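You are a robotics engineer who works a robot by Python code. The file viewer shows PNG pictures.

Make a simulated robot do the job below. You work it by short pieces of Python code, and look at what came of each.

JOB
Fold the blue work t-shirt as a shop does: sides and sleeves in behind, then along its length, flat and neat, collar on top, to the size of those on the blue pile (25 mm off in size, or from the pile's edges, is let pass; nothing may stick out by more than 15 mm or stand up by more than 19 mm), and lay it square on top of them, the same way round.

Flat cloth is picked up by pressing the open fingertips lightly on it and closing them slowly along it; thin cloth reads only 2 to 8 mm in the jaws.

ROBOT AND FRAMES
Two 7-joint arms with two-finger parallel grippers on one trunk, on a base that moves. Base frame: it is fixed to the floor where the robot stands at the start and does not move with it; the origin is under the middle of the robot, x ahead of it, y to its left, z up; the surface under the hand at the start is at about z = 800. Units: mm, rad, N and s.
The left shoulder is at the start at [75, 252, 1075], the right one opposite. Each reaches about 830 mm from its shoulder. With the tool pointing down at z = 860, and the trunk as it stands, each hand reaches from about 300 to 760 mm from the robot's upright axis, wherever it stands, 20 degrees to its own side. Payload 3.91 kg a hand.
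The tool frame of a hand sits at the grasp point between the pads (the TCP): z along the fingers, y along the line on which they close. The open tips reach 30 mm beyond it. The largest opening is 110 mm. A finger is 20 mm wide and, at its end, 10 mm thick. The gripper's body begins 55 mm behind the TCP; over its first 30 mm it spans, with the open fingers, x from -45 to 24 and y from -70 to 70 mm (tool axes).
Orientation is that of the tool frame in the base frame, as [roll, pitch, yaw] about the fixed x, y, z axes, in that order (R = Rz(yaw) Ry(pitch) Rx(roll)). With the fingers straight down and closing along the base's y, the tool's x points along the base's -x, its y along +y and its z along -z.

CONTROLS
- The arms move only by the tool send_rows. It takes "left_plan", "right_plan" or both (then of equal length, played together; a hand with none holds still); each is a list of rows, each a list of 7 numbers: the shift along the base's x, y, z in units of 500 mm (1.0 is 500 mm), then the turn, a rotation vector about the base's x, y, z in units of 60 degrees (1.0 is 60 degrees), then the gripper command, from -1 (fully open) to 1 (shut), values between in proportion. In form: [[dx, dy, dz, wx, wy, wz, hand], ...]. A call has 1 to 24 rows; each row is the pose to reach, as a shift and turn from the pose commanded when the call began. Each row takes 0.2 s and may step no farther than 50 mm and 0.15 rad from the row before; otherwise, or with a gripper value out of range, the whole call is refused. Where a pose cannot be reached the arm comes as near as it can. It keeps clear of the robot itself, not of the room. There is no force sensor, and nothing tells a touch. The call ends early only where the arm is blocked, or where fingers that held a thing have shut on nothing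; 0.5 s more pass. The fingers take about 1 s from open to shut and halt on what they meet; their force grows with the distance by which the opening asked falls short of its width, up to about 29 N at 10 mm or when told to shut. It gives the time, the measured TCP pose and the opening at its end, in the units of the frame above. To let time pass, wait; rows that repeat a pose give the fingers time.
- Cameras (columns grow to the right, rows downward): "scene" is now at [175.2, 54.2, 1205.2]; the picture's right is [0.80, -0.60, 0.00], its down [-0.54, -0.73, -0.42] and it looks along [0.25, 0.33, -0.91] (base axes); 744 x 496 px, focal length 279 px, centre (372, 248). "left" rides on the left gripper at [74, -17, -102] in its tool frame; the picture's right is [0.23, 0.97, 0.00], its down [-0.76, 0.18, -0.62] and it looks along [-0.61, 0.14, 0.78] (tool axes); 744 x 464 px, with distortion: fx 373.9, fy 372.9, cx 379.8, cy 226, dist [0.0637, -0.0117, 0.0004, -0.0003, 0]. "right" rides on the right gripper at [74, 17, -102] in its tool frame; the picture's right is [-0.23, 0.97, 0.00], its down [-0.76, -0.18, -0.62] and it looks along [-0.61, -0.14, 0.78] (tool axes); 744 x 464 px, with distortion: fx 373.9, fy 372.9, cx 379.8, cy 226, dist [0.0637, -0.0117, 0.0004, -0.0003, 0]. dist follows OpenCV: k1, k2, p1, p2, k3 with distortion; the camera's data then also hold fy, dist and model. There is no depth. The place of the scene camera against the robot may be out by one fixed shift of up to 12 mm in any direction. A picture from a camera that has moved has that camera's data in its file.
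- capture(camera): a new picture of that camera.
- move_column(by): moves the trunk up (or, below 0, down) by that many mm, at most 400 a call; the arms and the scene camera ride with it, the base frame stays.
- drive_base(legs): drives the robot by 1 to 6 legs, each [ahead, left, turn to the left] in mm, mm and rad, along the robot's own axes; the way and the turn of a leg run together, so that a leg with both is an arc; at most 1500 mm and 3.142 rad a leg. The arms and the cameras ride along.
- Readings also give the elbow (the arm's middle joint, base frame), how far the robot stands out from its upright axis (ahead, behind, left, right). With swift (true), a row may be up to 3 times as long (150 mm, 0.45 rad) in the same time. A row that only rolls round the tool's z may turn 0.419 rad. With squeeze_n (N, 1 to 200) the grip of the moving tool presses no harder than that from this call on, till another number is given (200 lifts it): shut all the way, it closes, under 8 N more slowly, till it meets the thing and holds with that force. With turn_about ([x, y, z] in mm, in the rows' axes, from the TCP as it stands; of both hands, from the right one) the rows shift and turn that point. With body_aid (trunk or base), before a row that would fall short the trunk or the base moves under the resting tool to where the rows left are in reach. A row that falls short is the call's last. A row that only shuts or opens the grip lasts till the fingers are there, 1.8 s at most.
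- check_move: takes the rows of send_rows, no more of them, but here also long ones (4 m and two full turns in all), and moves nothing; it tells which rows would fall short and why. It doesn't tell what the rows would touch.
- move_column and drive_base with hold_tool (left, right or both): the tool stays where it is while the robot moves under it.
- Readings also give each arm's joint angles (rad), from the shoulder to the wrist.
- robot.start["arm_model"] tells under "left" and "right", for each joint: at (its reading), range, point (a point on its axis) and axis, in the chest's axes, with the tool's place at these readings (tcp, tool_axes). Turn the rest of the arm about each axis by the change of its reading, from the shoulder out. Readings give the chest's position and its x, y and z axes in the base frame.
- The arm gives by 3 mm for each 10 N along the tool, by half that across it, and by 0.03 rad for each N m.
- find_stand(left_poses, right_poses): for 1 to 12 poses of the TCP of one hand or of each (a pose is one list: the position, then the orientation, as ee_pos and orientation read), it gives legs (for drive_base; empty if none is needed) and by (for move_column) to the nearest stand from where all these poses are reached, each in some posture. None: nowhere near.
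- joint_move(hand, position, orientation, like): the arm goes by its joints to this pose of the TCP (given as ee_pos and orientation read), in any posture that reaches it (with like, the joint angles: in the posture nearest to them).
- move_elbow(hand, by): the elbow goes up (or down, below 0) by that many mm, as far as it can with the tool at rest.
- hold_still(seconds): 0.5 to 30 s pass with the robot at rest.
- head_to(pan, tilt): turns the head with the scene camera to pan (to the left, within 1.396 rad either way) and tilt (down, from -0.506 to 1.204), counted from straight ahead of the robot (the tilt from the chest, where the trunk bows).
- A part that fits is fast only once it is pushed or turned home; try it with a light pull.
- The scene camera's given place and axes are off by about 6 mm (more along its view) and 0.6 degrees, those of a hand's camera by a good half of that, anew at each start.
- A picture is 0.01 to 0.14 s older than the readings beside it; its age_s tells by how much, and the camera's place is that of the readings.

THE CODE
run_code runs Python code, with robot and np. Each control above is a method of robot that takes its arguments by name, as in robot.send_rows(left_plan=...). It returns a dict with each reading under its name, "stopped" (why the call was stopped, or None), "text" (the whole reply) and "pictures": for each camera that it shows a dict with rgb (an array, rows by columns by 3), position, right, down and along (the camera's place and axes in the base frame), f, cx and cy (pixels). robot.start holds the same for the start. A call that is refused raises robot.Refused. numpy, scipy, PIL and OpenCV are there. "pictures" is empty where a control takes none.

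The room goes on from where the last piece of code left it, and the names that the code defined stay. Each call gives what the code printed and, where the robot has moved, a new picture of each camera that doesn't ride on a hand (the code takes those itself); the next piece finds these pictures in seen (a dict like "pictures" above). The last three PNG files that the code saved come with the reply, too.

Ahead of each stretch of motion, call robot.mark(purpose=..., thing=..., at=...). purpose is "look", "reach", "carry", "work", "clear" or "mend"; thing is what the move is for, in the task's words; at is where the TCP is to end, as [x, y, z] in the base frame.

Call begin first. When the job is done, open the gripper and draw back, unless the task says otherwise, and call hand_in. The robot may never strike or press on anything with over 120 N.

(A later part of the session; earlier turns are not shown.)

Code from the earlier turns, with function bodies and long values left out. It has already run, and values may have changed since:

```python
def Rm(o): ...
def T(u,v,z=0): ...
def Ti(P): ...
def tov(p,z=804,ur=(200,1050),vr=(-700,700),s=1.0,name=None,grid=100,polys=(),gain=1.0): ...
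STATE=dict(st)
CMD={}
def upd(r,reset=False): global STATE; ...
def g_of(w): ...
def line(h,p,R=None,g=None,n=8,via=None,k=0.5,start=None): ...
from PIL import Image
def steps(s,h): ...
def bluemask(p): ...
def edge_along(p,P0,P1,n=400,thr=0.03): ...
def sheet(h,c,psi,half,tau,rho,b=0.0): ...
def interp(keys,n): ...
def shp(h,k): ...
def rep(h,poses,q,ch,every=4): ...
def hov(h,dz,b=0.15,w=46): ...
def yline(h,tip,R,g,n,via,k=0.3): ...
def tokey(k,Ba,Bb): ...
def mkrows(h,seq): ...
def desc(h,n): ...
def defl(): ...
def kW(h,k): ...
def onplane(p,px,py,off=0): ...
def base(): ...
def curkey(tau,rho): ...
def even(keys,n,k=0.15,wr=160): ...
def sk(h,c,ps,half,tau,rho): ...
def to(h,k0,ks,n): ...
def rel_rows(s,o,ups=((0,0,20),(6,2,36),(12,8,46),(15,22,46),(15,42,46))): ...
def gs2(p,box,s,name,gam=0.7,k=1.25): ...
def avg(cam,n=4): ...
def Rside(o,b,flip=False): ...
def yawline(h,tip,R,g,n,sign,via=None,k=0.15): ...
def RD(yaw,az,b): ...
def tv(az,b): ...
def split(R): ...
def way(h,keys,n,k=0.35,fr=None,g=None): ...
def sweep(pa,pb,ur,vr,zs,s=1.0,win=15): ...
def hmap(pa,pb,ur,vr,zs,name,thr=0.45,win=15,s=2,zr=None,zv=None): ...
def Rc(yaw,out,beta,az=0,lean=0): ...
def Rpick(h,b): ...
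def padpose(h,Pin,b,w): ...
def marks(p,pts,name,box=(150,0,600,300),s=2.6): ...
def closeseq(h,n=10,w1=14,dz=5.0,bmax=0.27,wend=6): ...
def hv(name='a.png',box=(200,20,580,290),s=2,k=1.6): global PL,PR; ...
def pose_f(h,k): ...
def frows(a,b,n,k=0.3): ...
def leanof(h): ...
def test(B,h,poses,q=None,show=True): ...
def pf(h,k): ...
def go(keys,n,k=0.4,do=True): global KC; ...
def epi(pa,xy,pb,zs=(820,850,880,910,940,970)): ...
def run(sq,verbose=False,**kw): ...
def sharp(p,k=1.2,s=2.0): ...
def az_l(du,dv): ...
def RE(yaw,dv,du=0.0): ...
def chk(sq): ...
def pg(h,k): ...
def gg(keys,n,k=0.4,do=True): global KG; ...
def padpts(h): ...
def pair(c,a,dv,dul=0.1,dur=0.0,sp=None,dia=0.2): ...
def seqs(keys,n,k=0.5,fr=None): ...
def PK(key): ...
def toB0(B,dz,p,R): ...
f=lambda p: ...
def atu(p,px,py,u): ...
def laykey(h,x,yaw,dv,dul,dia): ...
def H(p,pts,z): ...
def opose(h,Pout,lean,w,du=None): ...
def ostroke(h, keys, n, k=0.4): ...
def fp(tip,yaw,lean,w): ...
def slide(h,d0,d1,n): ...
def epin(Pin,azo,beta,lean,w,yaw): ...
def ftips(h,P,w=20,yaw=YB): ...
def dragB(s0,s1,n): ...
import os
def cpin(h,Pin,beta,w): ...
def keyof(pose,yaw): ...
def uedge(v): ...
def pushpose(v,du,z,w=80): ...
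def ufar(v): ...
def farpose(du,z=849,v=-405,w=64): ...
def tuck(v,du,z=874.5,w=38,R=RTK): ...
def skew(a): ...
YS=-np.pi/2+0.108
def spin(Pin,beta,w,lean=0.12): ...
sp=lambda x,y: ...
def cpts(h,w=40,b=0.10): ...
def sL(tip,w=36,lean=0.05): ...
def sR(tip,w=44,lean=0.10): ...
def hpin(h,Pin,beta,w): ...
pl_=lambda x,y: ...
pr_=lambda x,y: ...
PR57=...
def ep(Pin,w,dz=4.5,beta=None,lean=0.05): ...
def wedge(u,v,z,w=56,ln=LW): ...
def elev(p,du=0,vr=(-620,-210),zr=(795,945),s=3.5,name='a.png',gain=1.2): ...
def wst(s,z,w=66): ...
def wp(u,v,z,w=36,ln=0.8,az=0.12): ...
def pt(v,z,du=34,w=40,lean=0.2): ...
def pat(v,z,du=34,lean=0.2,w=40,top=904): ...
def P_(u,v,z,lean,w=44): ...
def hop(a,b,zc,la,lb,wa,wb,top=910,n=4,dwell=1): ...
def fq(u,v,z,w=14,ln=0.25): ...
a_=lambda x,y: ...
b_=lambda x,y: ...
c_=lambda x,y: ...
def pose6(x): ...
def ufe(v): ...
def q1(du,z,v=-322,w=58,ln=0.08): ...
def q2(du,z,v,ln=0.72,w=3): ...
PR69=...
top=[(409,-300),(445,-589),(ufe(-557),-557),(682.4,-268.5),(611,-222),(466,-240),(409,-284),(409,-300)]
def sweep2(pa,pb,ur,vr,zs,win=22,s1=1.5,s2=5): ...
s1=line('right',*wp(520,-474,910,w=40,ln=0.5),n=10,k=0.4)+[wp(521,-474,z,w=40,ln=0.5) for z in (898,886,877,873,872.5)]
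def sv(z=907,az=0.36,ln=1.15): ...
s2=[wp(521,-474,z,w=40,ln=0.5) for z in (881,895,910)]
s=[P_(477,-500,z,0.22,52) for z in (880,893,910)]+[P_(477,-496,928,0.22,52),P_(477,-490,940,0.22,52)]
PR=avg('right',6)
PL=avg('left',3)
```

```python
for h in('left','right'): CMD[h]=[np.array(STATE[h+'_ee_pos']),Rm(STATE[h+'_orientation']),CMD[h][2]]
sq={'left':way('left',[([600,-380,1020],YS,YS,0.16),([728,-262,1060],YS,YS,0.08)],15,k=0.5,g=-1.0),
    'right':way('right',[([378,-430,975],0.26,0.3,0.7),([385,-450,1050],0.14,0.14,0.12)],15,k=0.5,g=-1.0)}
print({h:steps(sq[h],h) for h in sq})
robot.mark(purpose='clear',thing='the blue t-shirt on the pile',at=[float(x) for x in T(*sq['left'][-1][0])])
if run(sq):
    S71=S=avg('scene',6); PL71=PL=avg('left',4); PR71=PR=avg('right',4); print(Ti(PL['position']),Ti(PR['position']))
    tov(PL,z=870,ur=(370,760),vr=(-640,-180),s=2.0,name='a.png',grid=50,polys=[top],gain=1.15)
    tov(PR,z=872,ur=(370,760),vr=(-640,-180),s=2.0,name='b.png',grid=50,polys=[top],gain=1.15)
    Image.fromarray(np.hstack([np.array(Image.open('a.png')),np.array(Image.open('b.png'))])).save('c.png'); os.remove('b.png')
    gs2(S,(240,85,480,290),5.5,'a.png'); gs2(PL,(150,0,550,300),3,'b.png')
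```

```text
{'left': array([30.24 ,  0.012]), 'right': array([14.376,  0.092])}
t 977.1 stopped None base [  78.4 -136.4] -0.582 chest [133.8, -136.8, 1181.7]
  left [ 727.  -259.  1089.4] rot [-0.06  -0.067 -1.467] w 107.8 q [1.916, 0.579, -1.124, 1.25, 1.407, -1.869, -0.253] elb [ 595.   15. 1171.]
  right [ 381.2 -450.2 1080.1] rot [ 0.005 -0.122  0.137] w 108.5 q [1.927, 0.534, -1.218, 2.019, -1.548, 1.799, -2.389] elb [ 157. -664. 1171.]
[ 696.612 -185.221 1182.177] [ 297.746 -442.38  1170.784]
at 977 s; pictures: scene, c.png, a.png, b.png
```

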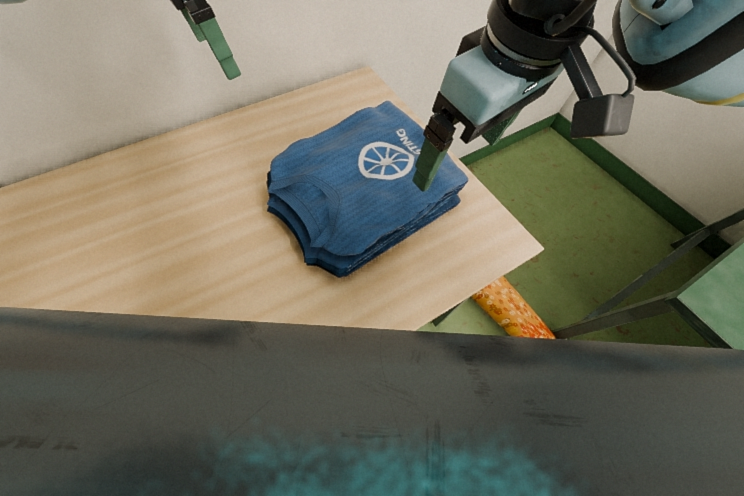

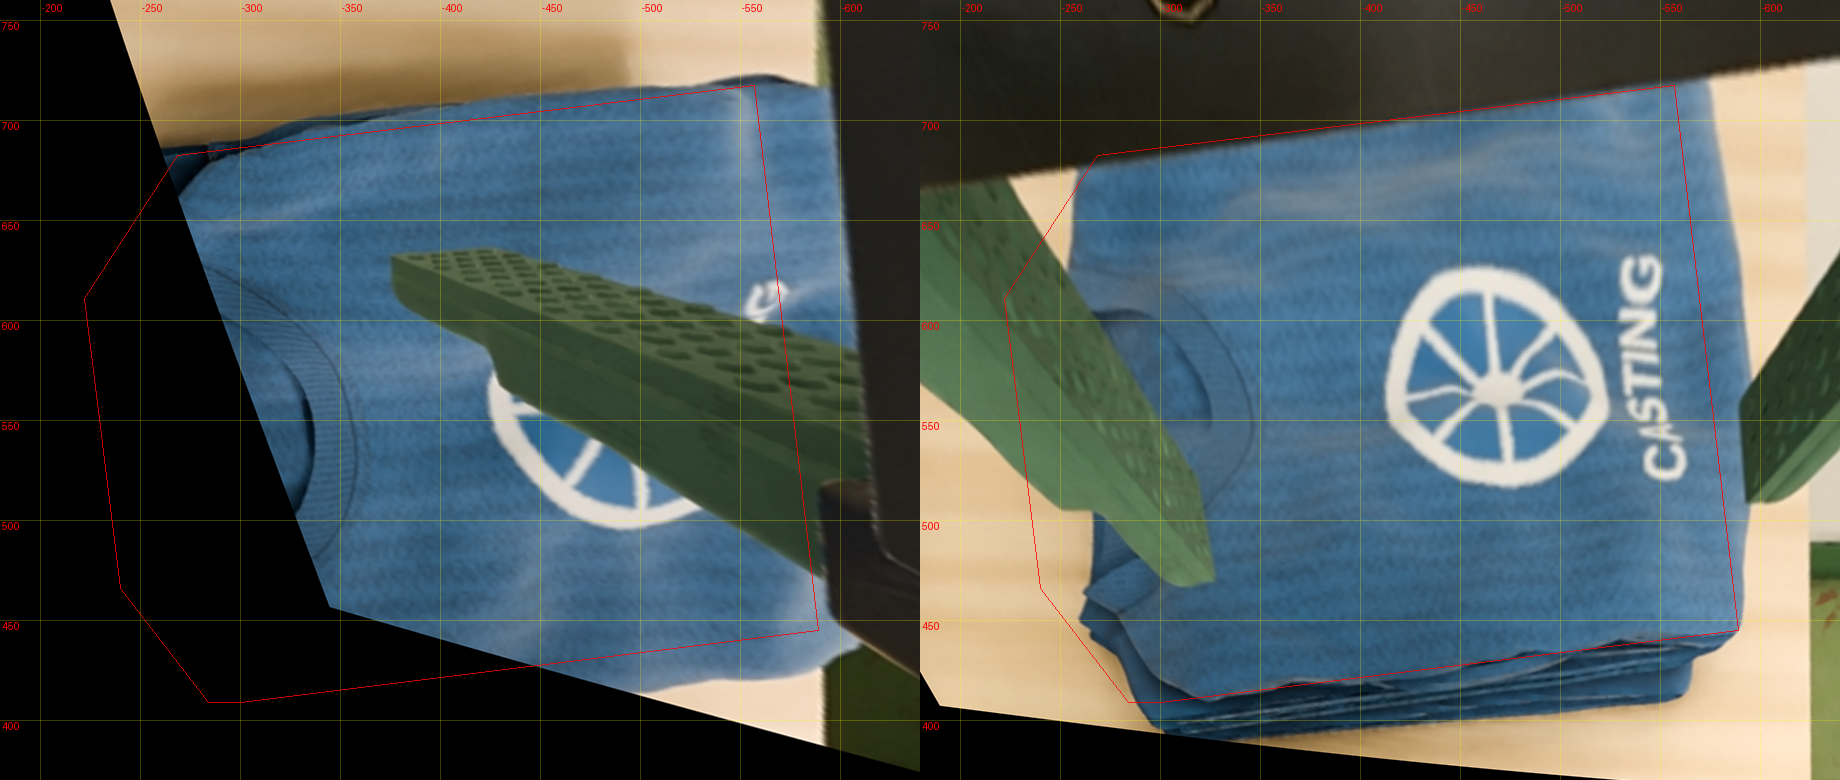

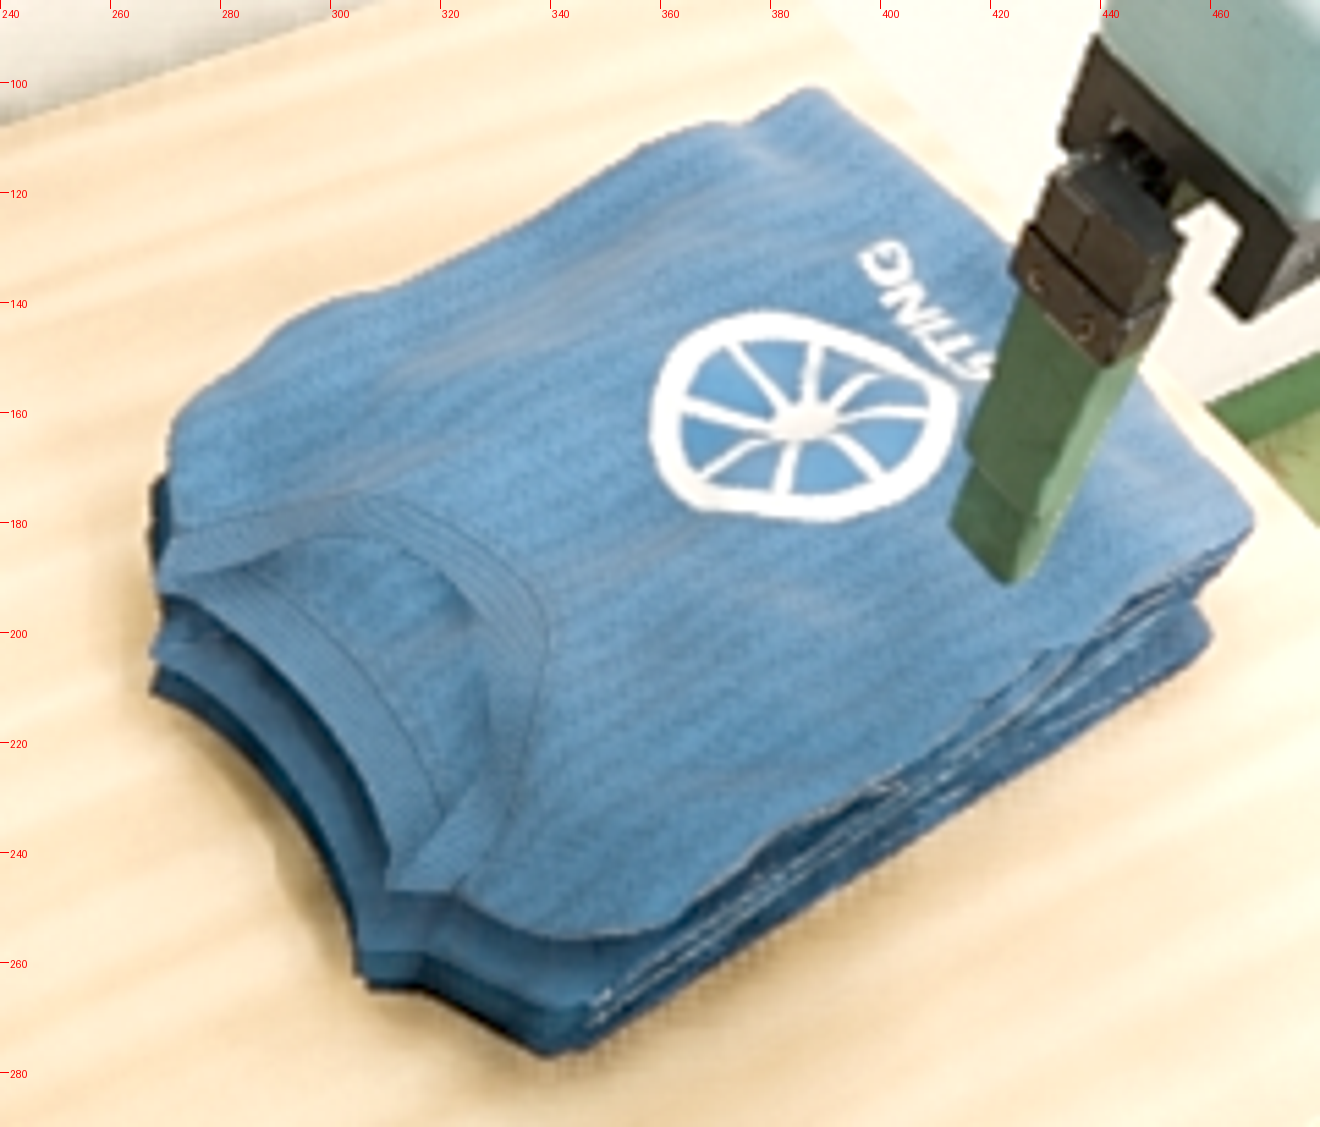

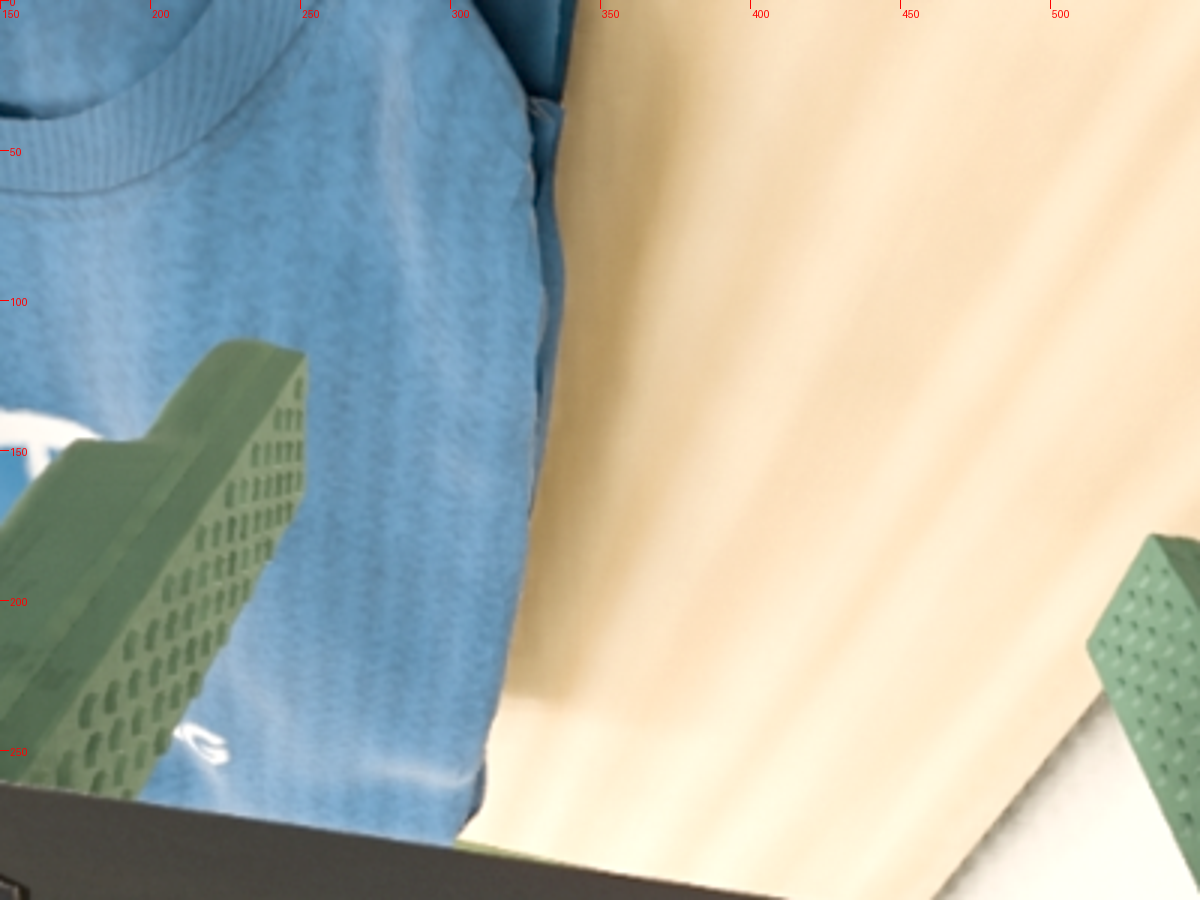

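```python
tov(PR57,z=850,ur=(410,740),vr=(-630,-520),s=3,name='a.png',grid=10,polys=[top],gain=1.1)
tov(PR71,z=871,ur=(410,740),vr=(-630,-520),s=3,name='b.png',grid=10,polys=[top],gain=1.1)
tov(PR69,z=871,ur=(410,740),vr=(-630,-520),s=3,name='c.png',grid=10,polys=[top],gain=1.1)
Image.fromarray(np.hstack([np.array(Image.open(n)) for n in('a.png','b.png','c.png')])).save('c.png'); os.remove('a.png'); os.remove('b.png')
print(Ti(PR57['position']),Ti(PR71['position']),Ti(PR69['position']))
e=H(PR57,[(577/2.1,115/2.1),(590/2.1,180/2.1),(640/2.1,320/2.1),(700/2.1,470/2.1),(760/2.1,590/2.1)],850); print(e,[round(v-0.12*u) for u,v in e])
```

```text
[ 393.88  -541.114 1075.545] [ 297.746 -442.38  1170.784] [ 360.612 -411.825 1185.088]
[(454, -594), (471, -595), (516, -593), (581, -588), (653, -576)] [-648, -652, -655, -658, -654]
at 977 s; pictures: c.png
```

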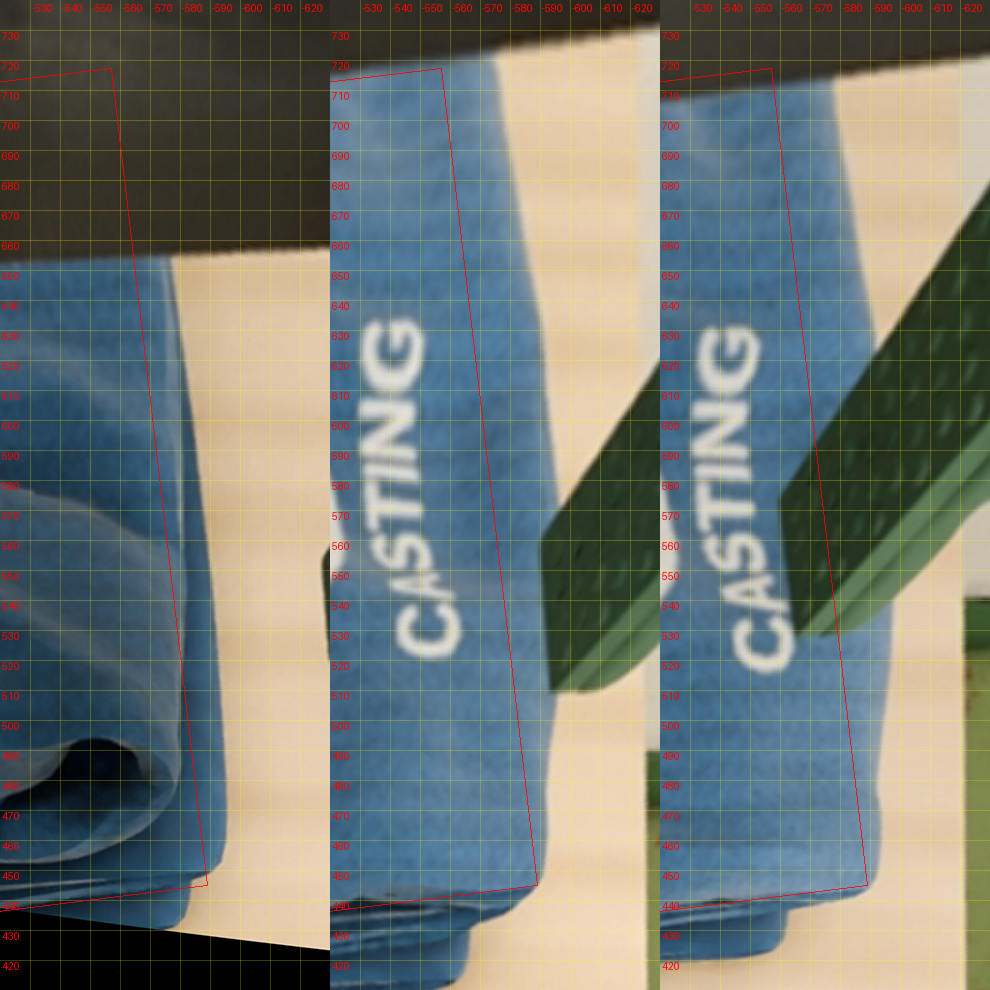

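Request:
hand_in()

```text
Handed in.
```

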